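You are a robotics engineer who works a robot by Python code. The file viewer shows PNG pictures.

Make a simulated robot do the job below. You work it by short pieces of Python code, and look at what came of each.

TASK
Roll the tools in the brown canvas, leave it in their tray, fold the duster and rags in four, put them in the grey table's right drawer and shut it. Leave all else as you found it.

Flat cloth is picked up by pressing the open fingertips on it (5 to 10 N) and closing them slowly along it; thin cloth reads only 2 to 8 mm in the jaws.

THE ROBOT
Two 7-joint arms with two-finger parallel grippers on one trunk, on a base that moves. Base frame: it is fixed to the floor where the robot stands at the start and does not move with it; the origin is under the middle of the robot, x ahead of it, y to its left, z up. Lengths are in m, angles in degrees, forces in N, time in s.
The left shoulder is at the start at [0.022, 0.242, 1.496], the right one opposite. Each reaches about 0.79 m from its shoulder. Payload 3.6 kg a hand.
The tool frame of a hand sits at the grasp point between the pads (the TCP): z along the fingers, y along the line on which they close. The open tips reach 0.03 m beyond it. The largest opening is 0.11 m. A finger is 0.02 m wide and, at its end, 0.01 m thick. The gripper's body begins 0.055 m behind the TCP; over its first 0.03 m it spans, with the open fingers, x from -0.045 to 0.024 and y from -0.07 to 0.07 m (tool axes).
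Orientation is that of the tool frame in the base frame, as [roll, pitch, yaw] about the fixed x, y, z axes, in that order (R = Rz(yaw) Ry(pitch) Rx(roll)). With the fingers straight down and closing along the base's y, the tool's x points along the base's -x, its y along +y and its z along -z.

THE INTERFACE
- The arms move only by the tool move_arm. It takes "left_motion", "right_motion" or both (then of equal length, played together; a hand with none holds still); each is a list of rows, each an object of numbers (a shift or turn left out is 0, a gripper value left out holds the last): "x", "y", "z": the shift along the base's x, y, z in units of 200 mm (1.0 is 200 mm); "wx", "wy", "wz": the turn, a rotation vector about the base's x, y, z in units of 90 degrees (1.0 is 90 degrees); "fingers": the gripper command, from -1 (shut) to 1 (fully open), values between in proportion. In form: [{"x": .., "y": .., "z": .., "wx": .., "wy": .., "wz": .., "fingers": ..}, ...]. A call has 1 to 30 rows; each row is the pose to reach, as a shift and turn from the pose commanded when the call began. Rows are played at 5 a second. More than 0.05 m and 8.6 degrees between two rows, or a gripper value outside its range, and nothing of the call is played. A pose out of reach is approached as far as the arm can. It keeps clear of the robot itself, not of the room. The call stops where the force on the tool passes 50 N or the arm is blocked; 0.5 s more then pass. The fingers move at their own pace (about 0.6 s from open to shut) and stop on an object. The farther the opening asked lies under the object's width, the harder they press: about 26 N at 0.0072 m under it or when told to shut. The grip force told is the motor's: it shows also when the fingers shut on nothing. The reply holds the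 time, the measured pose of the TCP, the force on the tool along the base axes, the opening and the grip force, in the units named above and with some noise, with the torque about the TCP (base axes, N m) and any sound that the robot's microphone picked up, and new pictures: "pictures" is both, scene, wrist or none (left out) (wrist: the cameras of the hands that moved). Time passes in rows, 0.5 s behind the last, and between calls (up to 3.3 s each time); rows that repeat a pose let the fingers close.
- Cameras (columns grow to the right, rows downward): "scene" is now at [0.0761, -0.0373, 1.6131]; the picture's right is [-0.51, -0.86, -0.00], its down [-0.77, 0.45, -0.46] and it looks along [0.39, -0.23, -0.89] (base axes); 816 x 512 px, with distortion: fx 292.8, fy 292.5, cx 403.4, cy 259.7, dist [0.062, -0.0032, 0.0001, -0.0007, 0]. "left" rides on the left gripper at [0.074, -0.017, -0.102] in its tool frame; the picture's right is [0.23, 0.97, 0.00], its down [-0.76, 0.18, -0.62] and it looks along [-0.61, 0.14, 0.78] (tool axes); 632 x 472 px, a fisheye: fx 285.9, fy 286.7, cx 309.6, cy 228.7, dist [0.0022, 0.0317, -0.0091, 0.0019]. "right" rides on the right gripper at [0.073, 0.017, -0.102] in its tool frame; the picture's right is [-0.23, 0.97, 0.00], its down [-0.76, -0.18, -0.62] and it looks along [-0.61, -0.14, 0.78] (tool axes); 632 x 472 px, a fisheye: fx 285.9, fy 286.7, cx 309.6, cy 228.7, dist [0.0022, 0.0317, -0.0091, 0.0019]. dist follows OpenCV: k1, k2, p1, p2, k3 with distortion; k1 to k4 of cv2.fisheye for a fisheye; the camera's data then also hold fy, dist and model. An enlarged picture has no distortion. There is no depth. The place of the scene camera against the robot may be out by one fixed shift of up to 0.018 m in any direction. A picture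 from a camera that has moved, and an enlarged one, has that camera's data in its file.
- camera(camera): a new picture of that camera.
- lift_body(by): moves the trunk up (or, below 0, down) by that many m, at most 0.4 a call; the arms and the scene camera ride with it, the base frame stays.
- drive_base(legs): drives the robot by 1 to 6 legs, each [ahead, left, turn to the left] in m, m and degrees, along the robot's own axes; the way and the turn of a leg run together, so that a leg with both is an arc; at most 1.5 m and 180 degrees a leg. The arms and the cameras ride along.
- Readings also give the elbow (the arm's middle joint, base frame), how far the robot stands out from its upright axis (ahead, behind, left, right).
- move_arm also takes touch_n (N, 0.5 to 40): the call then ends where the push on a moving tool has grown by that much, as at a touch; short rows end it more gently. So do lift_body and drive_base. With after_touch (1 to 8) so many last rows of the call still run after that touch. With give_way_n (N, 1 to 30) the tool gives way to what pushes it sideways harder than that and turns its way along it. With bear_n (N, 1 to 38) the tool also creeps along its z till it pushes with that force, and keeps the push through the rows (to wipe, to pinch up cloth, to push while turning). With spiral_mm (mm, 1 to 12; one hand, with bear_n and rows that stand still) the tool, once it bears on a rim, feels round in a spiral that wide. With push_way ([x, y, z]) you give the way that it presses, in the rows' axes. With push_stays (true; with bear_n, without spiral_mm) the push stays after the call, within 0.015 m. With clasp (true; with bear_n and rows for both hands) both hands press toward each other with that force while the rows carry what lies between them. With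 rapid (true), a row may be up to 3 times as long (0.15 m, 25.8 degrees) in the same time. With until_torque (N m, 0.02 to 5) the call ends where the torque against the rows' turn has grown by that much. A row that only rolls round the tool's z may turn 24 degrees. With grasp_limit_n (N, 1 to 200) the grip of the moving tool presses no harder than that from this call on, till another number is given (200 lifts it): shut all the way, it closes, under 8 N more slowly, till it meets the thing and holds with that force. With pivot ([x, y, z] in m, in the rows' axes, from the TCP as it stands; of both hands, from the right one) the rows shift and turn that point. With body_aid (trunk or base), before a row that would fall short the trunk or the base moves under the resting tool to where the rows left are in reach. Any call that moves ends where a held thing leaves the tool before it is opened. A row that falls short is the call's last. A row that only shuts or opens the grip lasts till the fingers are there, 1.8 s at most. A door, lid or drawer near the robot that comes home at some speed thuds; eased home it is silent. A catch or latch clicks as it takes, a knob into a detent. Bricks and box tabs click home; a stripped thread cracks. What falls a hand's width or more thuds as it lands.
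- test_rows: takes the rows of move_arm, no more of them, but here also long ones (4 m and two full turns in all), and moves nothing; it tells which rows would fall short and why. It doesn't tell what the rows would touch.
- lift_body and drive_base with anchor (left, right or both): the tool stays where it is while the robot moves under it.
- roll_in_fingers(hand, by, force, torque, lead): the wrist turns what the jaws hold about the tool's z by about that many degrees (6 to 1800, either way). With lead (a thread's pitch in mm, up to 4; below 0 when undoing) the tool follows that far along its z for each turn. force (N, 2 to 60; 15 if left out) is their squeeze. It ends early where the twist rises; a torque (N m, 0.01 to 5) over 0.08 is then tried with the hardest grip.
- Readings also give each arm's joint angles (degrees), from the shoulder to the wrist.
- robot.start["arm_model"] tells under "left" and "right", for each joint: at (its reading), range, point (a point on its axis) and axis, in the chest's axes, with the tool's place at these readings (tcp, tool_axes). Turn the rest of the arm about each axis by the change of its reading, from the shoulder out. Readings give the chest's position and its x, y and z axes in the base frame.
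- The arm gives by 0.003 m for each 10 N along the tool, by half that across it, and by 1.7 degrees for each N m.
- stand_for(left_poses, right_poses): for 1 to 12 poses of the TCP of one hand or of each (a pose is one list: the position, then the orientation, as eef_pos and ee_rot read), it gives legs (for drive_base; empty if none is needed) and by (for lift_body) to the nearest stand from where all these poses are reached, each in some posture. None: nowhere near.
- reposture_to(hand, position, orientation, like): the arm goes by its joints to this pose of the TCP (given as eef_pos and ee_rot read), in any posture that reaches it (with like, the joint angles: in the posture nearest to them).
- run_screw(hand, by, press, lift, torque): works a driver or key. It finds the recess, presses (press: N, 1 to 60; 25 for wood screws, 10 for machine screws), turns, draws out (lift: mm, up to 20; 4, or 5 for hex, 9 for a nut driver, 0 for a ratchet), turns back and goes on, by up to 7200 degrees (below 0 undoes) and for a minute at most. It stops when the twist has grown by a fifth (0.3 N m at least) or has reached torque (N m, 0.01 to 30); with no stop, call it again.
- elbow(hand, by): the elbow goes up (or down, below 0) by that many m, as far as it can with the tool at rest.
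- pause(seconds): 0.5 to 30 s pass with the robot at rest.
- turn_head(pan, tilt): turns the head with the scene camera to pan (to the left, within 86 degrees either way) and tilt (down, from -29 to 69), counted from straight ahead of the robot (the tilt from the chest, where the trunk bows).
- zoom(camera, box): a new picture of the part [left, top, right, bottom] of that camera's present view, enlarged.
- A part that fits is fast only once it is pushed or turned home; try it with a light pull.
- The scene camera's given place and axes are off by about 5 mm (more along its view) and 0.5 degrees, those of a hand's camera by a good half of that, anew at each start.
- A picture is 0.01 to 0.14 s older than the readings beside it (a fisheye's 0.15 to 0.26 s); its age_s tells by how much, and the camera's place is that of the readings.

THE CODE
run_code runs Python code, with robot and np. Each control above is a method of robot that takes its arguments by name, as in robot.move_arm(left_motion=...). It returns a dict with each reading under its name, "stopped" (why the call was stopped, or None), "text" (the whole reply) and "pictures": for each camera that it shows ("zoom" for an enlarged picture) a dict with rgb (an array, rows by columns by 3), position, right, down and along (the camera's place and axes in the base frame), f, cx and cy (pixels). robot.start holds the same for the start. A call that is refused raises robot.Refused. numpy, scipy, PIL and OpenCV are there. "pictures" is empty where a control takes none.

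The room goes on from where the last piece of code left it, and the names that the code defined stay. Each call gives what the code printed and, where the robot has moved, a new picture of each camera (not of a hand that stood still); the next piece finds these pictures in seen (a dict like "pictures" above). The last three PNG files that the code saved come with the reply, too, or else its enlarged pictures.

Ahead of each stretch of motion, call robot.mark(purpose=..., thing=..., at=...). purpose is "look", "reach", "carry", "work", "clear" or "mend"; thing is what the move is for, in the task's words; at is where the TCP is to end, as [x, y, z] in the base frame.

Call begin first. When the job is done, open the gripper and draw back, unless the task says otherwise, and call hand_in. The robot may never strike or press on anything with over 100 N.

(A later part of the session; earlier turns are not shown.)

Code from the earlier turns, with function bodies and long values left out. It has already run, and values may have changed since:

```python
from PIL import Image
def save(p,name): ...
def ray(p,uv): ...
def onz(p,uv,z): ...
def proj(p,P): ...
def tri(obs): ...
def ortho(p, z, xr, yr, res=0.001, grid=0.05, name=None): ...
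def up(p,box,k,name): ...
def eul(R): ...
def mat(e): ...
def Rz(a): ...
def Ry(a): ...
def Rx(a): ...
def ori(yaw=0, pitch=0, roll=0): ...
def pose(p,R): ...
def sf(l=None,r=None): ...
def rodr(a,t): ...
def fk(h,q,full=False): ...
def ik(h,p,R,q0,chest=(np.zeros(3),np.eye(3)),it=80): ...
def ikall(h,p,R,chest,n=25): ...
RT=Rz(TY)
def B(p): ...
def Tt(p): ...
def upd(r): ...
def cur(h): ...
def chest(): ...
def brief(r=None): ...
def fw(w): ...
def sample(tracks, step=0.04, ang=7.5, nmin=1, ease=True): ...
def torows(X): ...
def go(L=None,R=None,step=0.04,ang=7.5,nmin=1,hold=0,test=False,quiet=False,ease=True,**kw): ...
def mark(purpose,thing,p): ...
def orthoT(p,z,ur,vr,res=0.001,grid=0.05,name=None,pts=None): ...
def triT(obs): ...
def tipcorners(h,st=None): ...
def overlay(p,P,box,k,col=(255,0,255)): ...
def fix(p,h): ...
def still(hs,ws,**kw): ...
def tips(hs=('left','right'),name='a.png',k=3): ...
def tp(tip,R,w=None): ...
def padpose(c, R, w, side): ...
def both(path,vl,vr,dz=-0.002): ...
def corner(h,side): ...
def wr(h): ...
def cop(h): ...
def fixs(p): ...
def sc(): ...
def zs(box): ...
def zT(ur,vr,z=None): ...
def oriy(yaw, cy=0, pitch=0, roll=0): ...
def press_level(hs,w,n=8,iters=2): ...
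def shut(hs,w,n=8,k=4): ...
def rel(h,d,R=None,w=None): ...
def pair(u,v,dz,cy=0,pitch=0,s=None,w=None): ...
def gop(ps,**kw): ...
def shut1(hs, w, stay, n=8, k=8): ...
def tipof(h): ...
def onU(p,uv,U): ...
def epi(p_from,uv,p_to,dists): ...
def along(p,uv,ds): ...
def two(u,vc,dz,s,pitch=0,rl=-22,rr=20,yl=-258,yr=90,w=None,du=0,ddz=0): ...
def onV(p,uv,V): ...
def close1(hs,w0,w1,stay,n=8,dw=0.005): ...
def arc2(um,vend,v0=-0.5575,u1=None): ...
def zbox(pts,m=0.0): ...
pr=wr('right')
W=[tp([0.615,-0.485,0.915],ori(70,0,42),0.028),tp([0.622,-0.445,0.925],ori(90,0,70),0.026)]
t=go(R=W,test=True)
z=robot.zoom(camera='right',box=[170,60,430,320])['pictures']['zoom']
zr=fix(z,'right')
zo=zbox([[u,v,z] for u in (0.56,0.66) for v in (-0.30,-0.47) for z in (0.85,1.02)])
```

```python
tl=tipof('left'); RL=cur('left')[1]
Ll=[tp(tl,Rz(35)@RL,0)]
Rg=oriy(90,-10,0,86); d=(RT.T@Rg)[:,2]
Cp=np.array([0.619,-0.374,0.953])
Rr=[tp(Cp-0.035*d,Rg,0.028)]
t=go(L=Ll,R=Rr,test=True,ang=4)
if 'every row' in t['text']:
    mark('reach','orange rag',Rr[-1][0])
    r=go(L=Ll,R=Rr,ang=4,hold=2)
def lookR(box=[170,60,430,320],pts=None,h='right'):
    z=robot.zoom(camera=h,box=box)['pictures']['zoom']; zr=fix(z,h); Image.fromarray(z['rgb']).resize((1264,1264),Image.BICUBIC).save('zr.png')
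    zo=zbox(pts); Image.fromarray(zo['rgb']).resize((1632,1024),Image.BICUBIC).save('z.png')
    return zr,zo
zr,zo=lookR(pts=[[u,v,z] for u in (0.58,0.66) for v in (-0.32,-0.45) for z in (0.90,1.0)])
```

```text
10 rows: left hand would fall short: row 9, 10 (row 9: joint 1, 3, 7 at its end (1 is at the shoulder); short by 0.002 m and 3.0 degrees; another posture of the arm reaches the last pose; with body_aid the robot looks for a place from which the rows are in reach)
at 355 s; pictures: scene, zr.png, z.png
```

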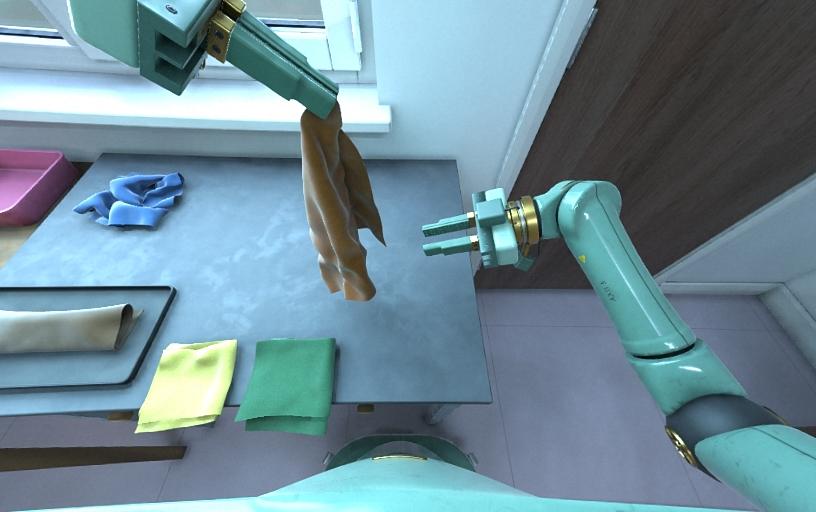

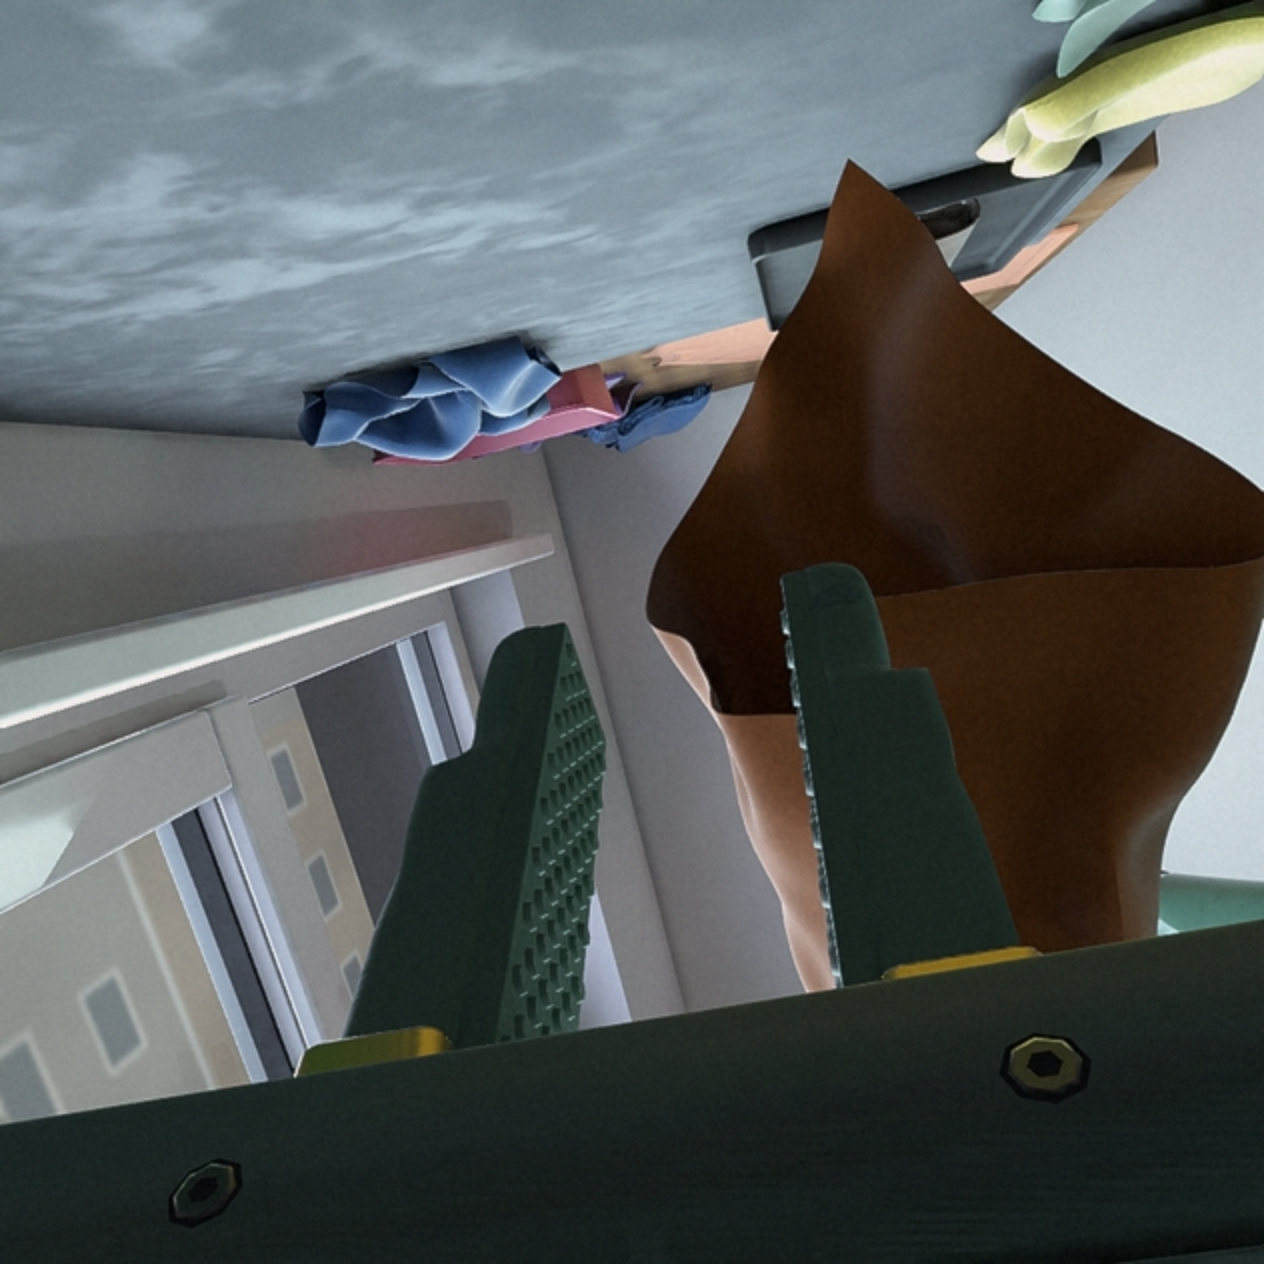

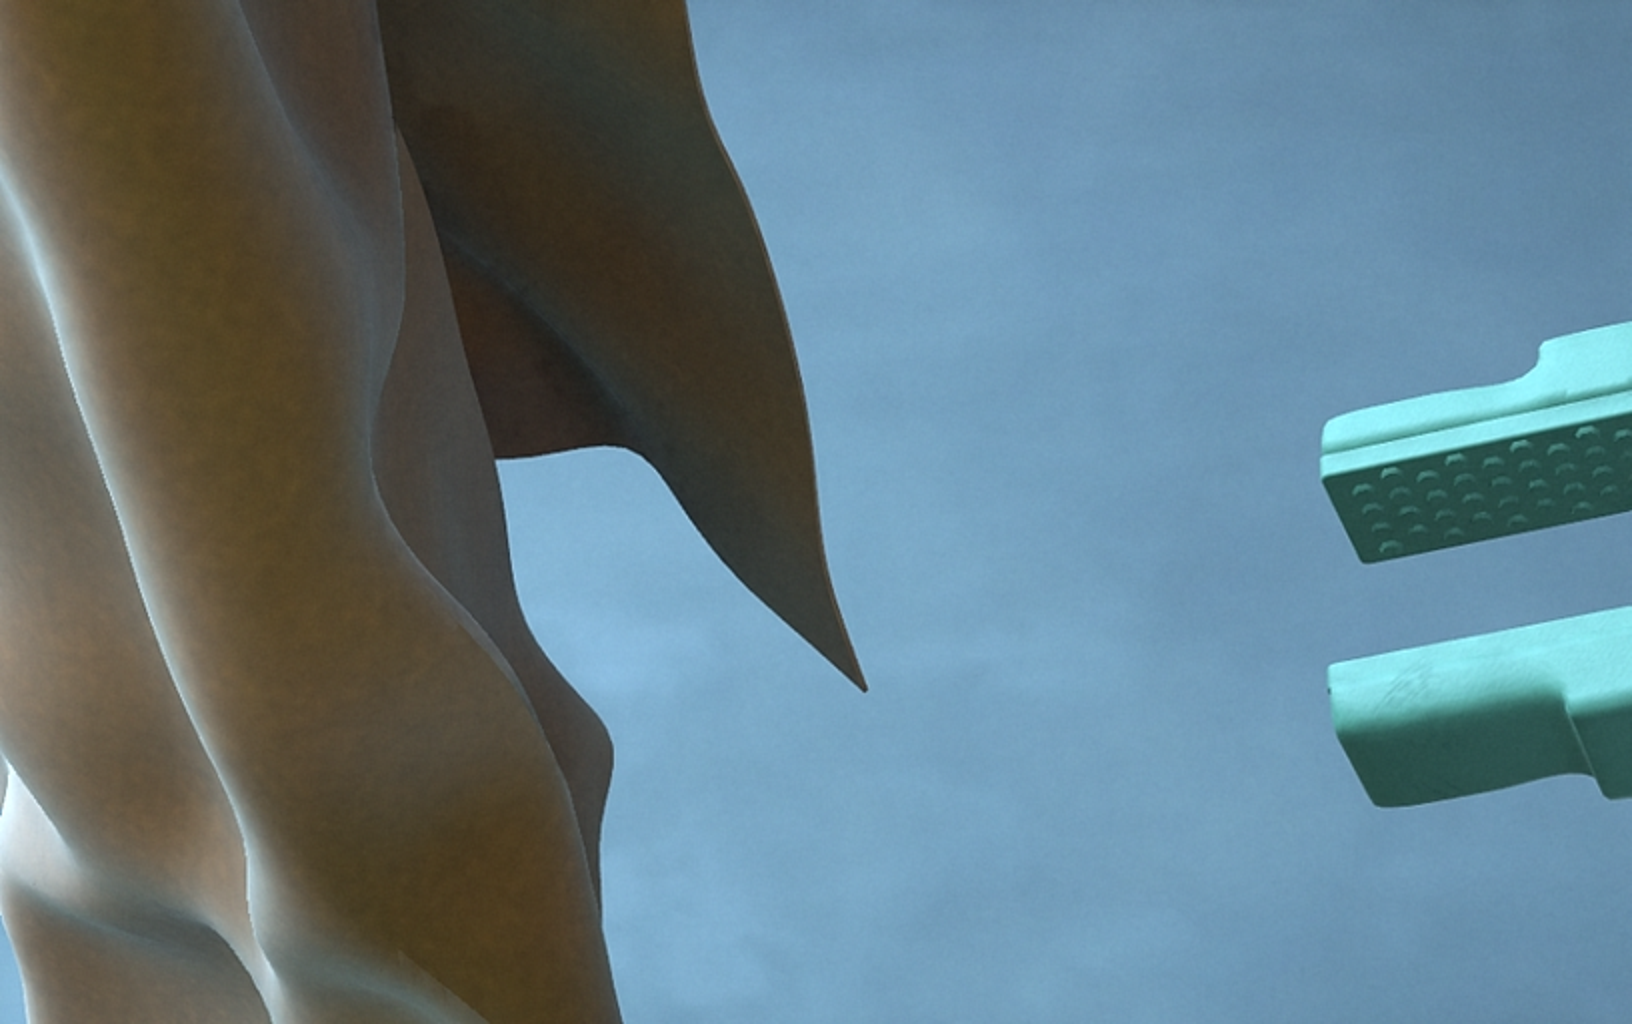

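```python
Ll=[tp(tl,Rz(22)@RL,0)]
Rg=oriy(90,-20,0,86); d=(RT.T@Rg)[:,2]
Cp=np.array([0.613,-0.380,0.953])
Rr=[tp(Cp-0.03*d,Rg,0.028)]
t=go(L=Ll,R=Rr,test=True,ang=4)
if 'every row' in t['text']:
    mark('reach','orange rag',Rr[-1][0])
    r=go(L=Ll,R=Rr,ang=4,hold=2)
    zr,zo=lookR(pts=[[u,v,z] for u in (0.58,0.66) for v in (-0.32,-0.45) for z in (0.90,1.0)])
```

```text
8 rows: every row is in reach
t=356.8 stopped=None
 l UVz=[ 0.5822 -0.3279  1.189 ] zaxis=[ 0.29 -0.73 -0.62] yaxis=[-0.94 -0.32 -0.06] w=0.0022 g=26.1 F=[-0.6 -0.2 -0.3] q=[ 156   49 -132  132  134  -25  173] elb=[0.38 0.05 1.37]
 r UVz=[ 0.5926 -0.4365  0.9578] zaxis=[ 0.34  0.94 -0.07] yaxis=[-0.94  0.34  0.01] w=0.0270 g=0.0 F=[ 0.1  0.1 -1.9] q=[  4   9 -13 119  97 -68 -41] elb=[ 0.26 -0.69  0.88]
 left joints allow a turn about the tool's z of: [360.0, -30.0] | right joints allow a turn about the tool's z of: [210.0, -130.0]
at 357 s; pictures: scene, right, left, zr.png, z.png
```

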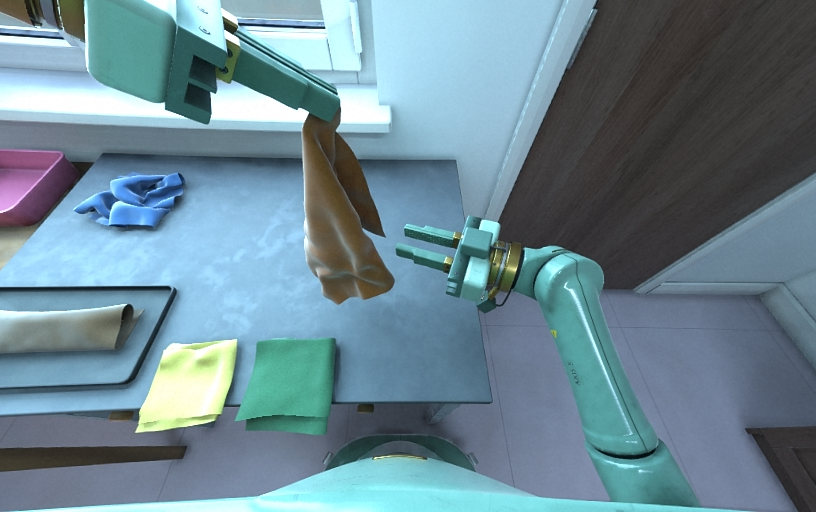

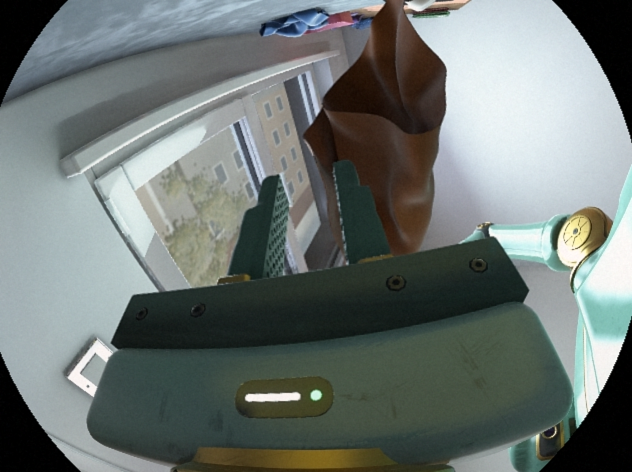

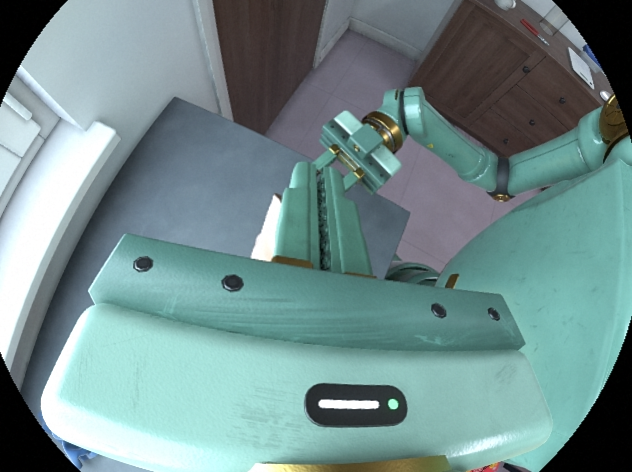

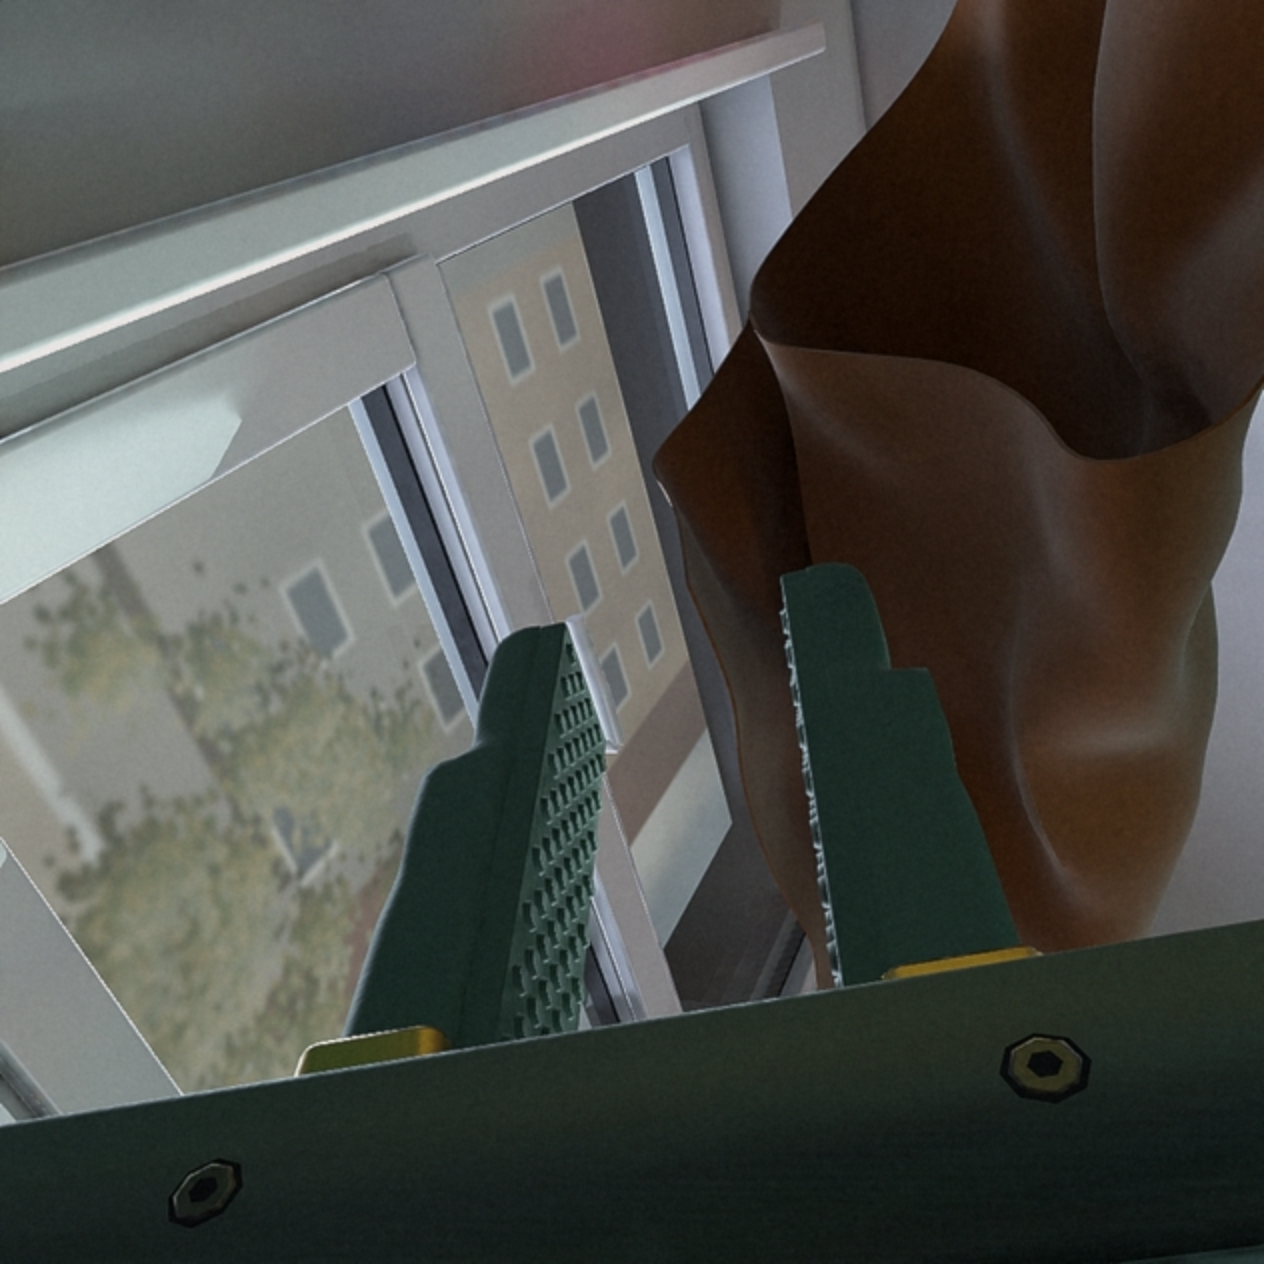

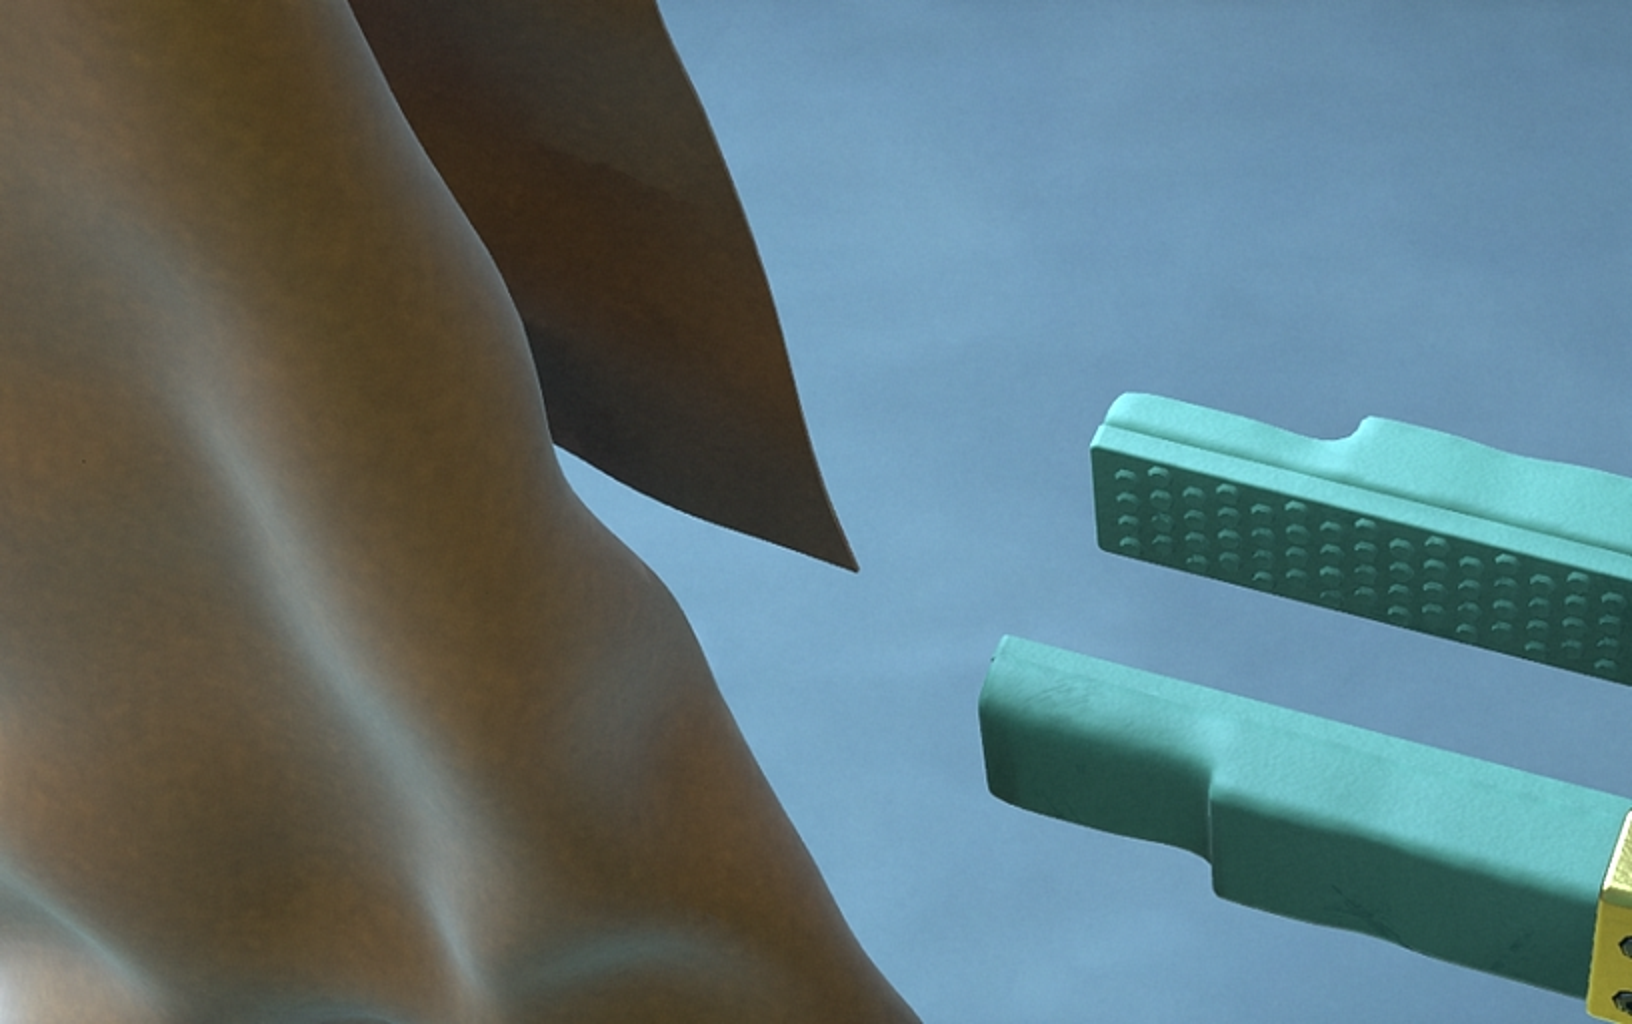

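```python
X,e=triT([(zr,(336,251.5)),(zo,(429.5,285.5))]); print(X,e)
p,R=cur('right'); print('in tool',(RT.T@R).T@(X-tipof('right')))
for u in (0.605,0.61,0.615,0.62,0.625):
    Y=onU(zo,(429.5,285.5),u); print(u,Y,np.round(proj(zr,B(Y))*2))
zr,zo=lookR(box=[250,110,370,230],pts=[[u,v,z] for u in (0.58,0.66) for v in (-0.32,-0.45) for z in (0.90,1.0)])
```

```text
[ 0.6153 -0.3828  0.9445] [0.004, 0.004]
in tool [ 0.0092 -0.0031  0.029 ]
0.605 [[ 0.605  -0.3862  0.9645]] [[739. 652.]]
0.61 [[ 0.61   -0.3857  0.9576]] [[699. 611.]]
0.615 [[ 0.615  -0.3852  0.9508]] [[659. 570.]]
0.62 [[ 0.62   -0.3847  0.944 ]] [[619. 528.]]
0.625 [[ 0.625  -0.3842  0.9372]] [[577. 485.]]
at 357 s; pictures: zr.png, z.png
```

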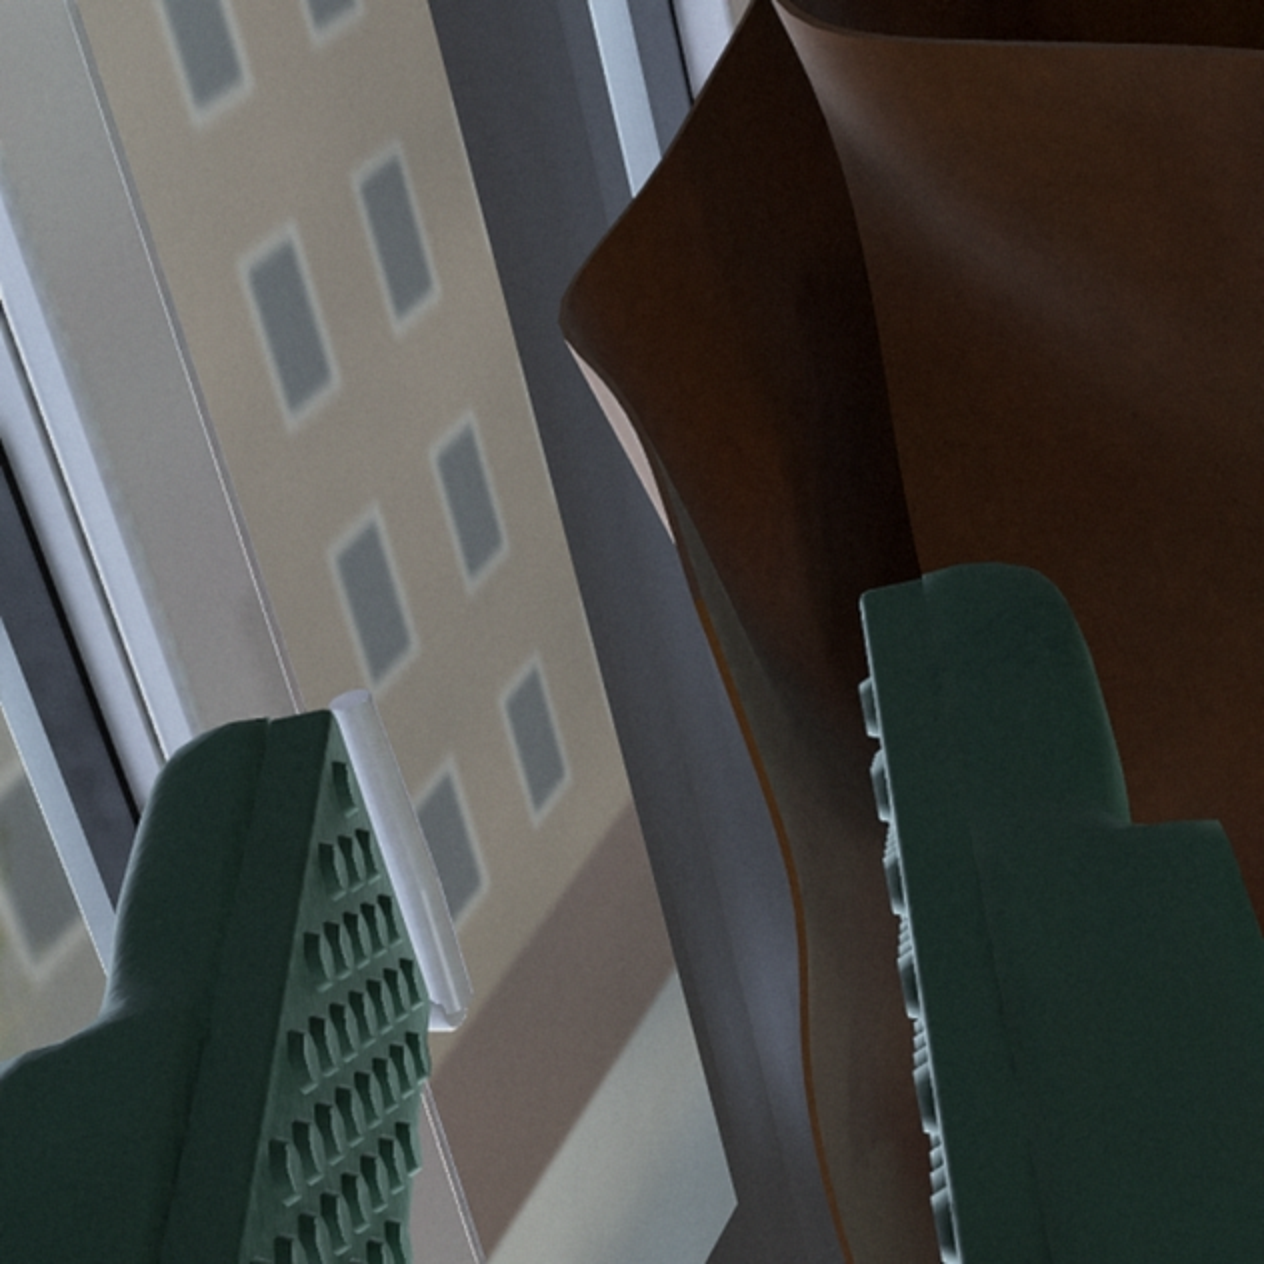

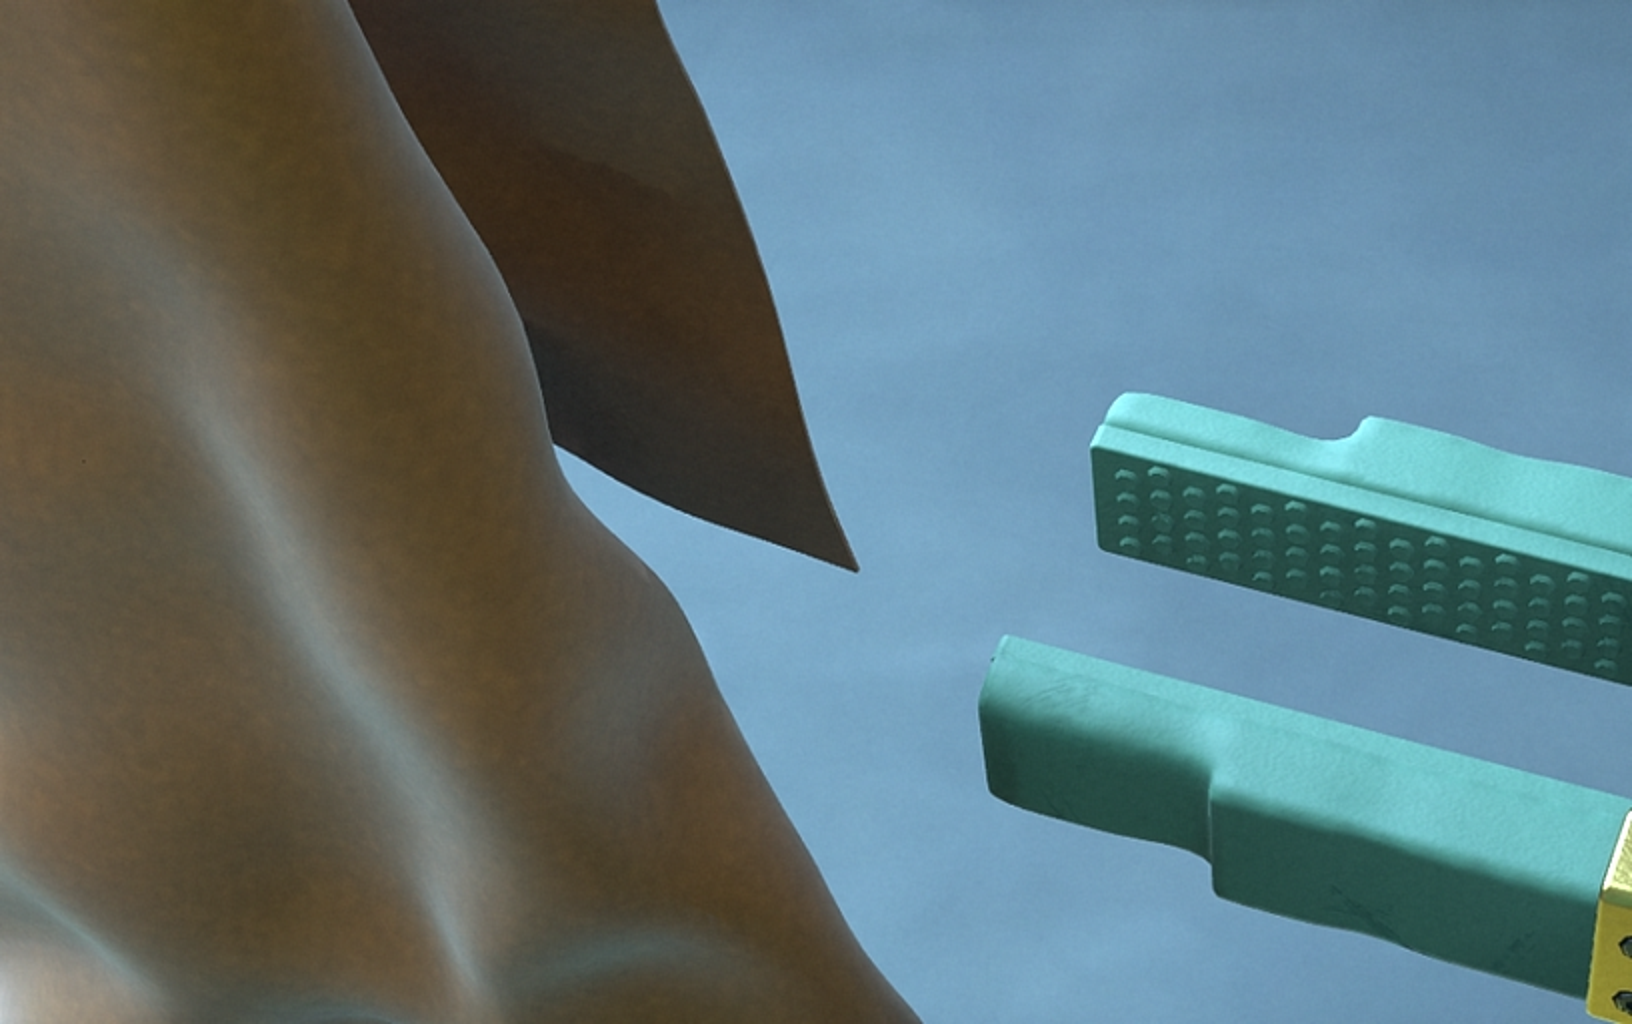

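```python
X,e=triT([(zr,(350,299)),(zo,(429.5,285.5))]); print(X,e)
p,R=cur('right'); Rt_=RT.T@R; c=Rt_.T@(X-tipof('right')); print('in tool',c)
tipn=X+Rt_@np.array([-0.007,0,0.019])
g=tp(tipn,Rg,0.024); print(tipn)
mark('reach','orange rag',g[0])
r=go(R=[g],step=0.012)
zr,zo=lookR(box=[250,110,370,230],pts=[[u,v,z] for u in (0.58,0.66) for v in (-0.32,-0.45) for z in (0.90,1.0)])
```

```text
[ 0.6092 -0.3842  0.9549] [0.0026, 0.0026]
in tool [-0.0009  0.0022  0.0248]
[ 0.6159 -0.3659  0.9606]
t=358.5 stopped=None
 l UVz=[ 0.5823 -0.3278  1.1891] zaxis=[ 0.29 -0.73 -0.62] yaxis=[-0.94 -0.32 -0.06] w=0.0022 g=26.1 F=[-0.5 -0.1 -0.4] q=[ 156   49 -132  132  135  -26  173] elb=[0.39 0.05 1.37]
 r UVz=[ 0.6048 -0.3934  0.9622] zaxis=[ 0.34  0.94 -0.07] yaxis=[-0.94  0.34 -0.  ] w=0.0241 g=0.1 F=[-0.2  0.4 -2. ] q=[  8   3 -18 115  90 -67 -40] elb=[ 0.28 -0.66  0.88]
 right joints allow a turn about the tool's z of: [210.0, -130.0]
at 359 s; pictures: scene, right, zr.png, z.png
```

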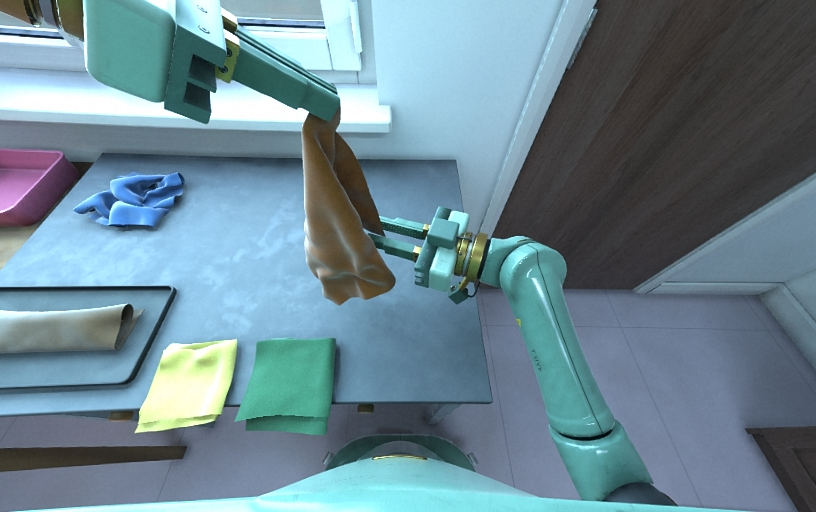

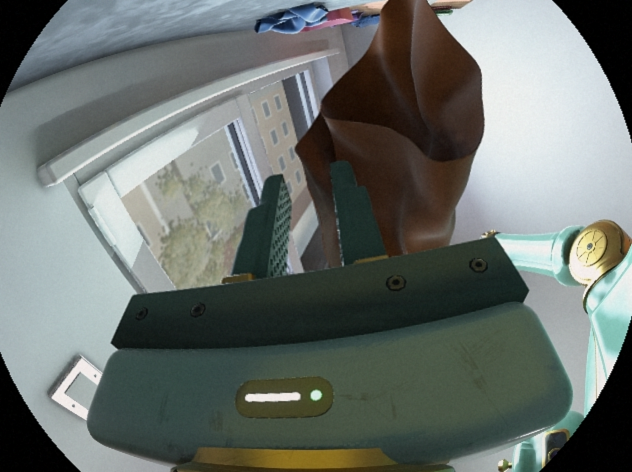

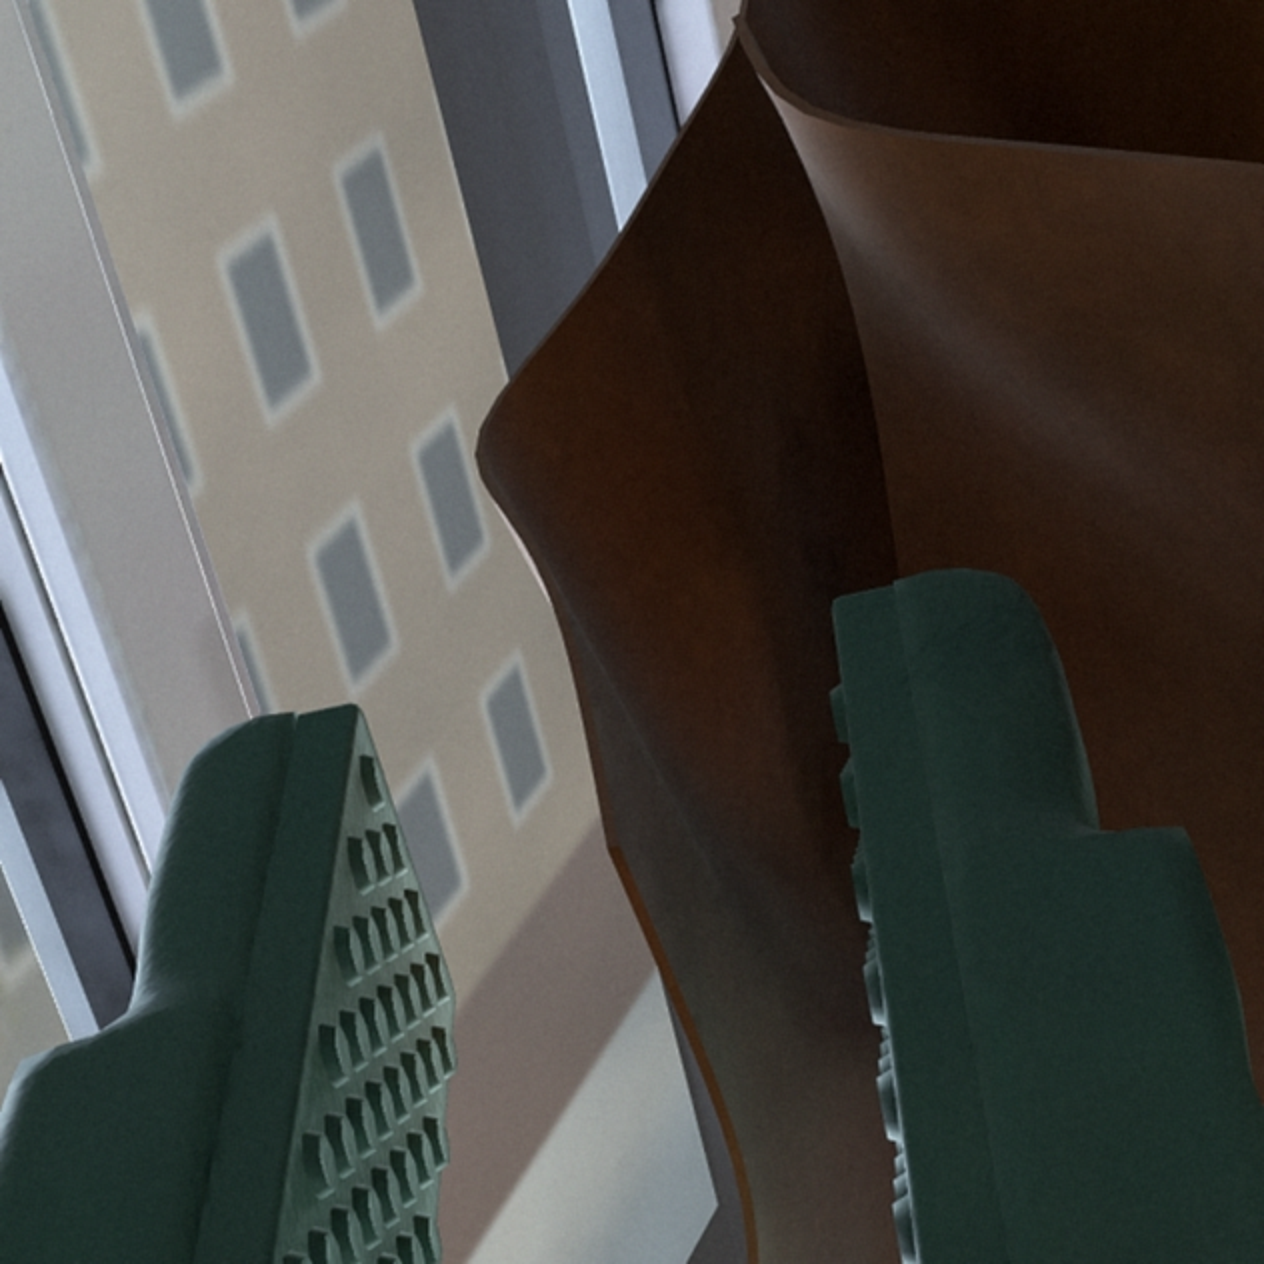

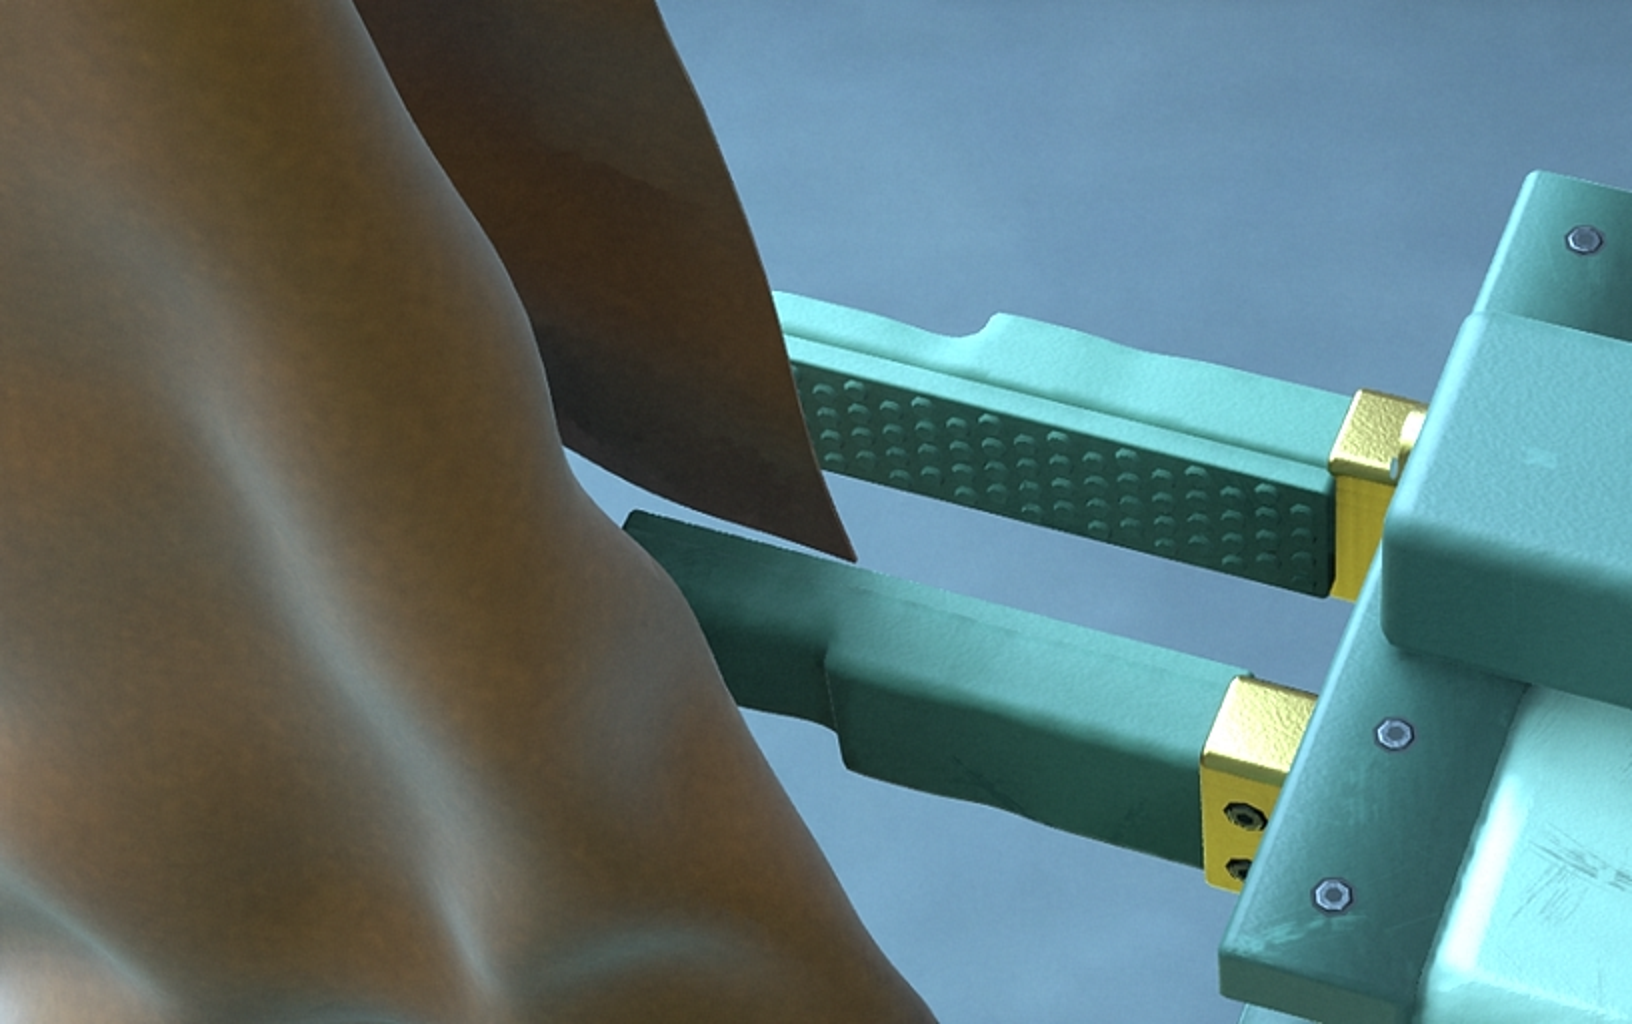

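```python
r=still(['right'],[0.012,0.004,0,0]); brief(r)
Rr=[tp([0.61,-0.435,1.015],oriy(90,-14,0,68),0),tp([0.605,-0.46,1.085],oriy(90,-6,0,48),0),tp([0.60,-0.44,1.155],ori(90,0,30),0)]
Ll=[tp([0.595,-0.315,1.125],oriy(78,12,0,-54),0),tp([0.60,-0.30,1.055],oriy(62,4,0,-58),0),tp([0.60,-0.32,0.99],oriy(45,0,0,-62),0)]
t=go(L=Ll,R=Rr,test=True,step=0.025)
```

```text
t=364.7 stopped=None
 l UVz=[ 0.5823 -0.3278  1.189 ] zaxis=[ 0.29 -0.73 -0.62] yaxis=[-0.94 -0.32 -0.06] w=0.0022 g=25.7 F=[-0.5 -0.2 -0.3] q=[ 156   49 -132  132  135  -26  173] elb=[0.39 0.05 1.37]
 r UVz=[ 0.6057 -0.3934  0.9618] zaxis=[ 0.35  0.94 -0.07] yaxis=[-0.94  0.35 -0.  ] w=0.0019 g=25.9 F=[ 0.1  0.2 -1.8] q=[  8   3 -17 116  89 -67 -40] elb=[ 0.28 -0.66  0.88]
 right joints allow a turn about the tool's z of: [210.0, -130.0]
12 rows: every row is in reach
at 365 s; pictures: scene, right
```

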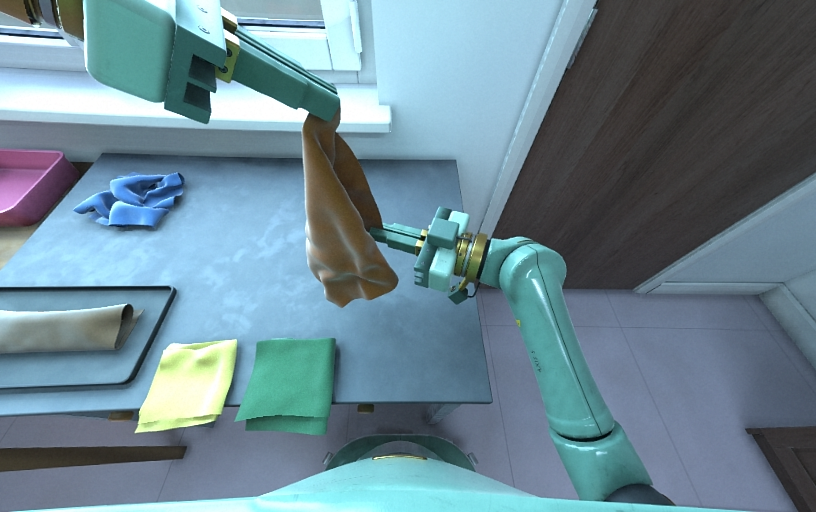

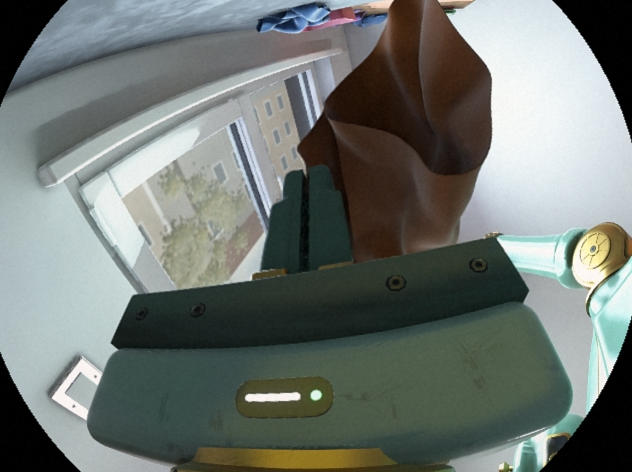

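```python
Ll=[tp([0.595,-0.315,1.135],oriy(78,12,0,-54),0),tp([0.60,-0.295,1.085],oriy(62,4,0,-58),0),tp([0.60,-0.295,1.035],oriy(45,0,0,-62),0)]
mark('work','orange rag',Rr[-1][0])
r=go(L=Ll,R=Rr,step=0.025)
zo=zbox([[u,v,z] for u in (0.54,0.66) for v in (-0.24,-0.50) for z in (0.79,1.17)]); Image.fromarray(zo['rgb']).resize((1632,1024),Image.BICUBIC).save('z.png')
```

```text
t=367.7 stopped=None
 l UVz=[ 0.599  -0.2708  1.0497] zaxis=[ 0.   -0.89 -0.46] yaxis=[-0.7   0.33 -0.63] w=0.0022 g=26.2 F=[-1.2 -4.7  5.5] q=[ 100   66 -104  119  155  -45   75] elb=[0.41 0.11 1.19]
 r UVz=[ 0.5996 -0.4535  1.18  ] zaxis=[-0.01  0.49 -0.87] yaxis=[-1. -0.  0.] w=0.0019 g=25.8 F=[ 0.9  4.7 -6.1] q=[  91   28  -52  110  140 -118   33] elb=[ 0.54 -0.77  1.18]
 left joints allow a turn about the tool's z of: [340.0, -100.0] | right joints allow a turn about the tool's z of: [190.0, -240.0]
at 368 s; pictures: scene, right, left, z.png
```

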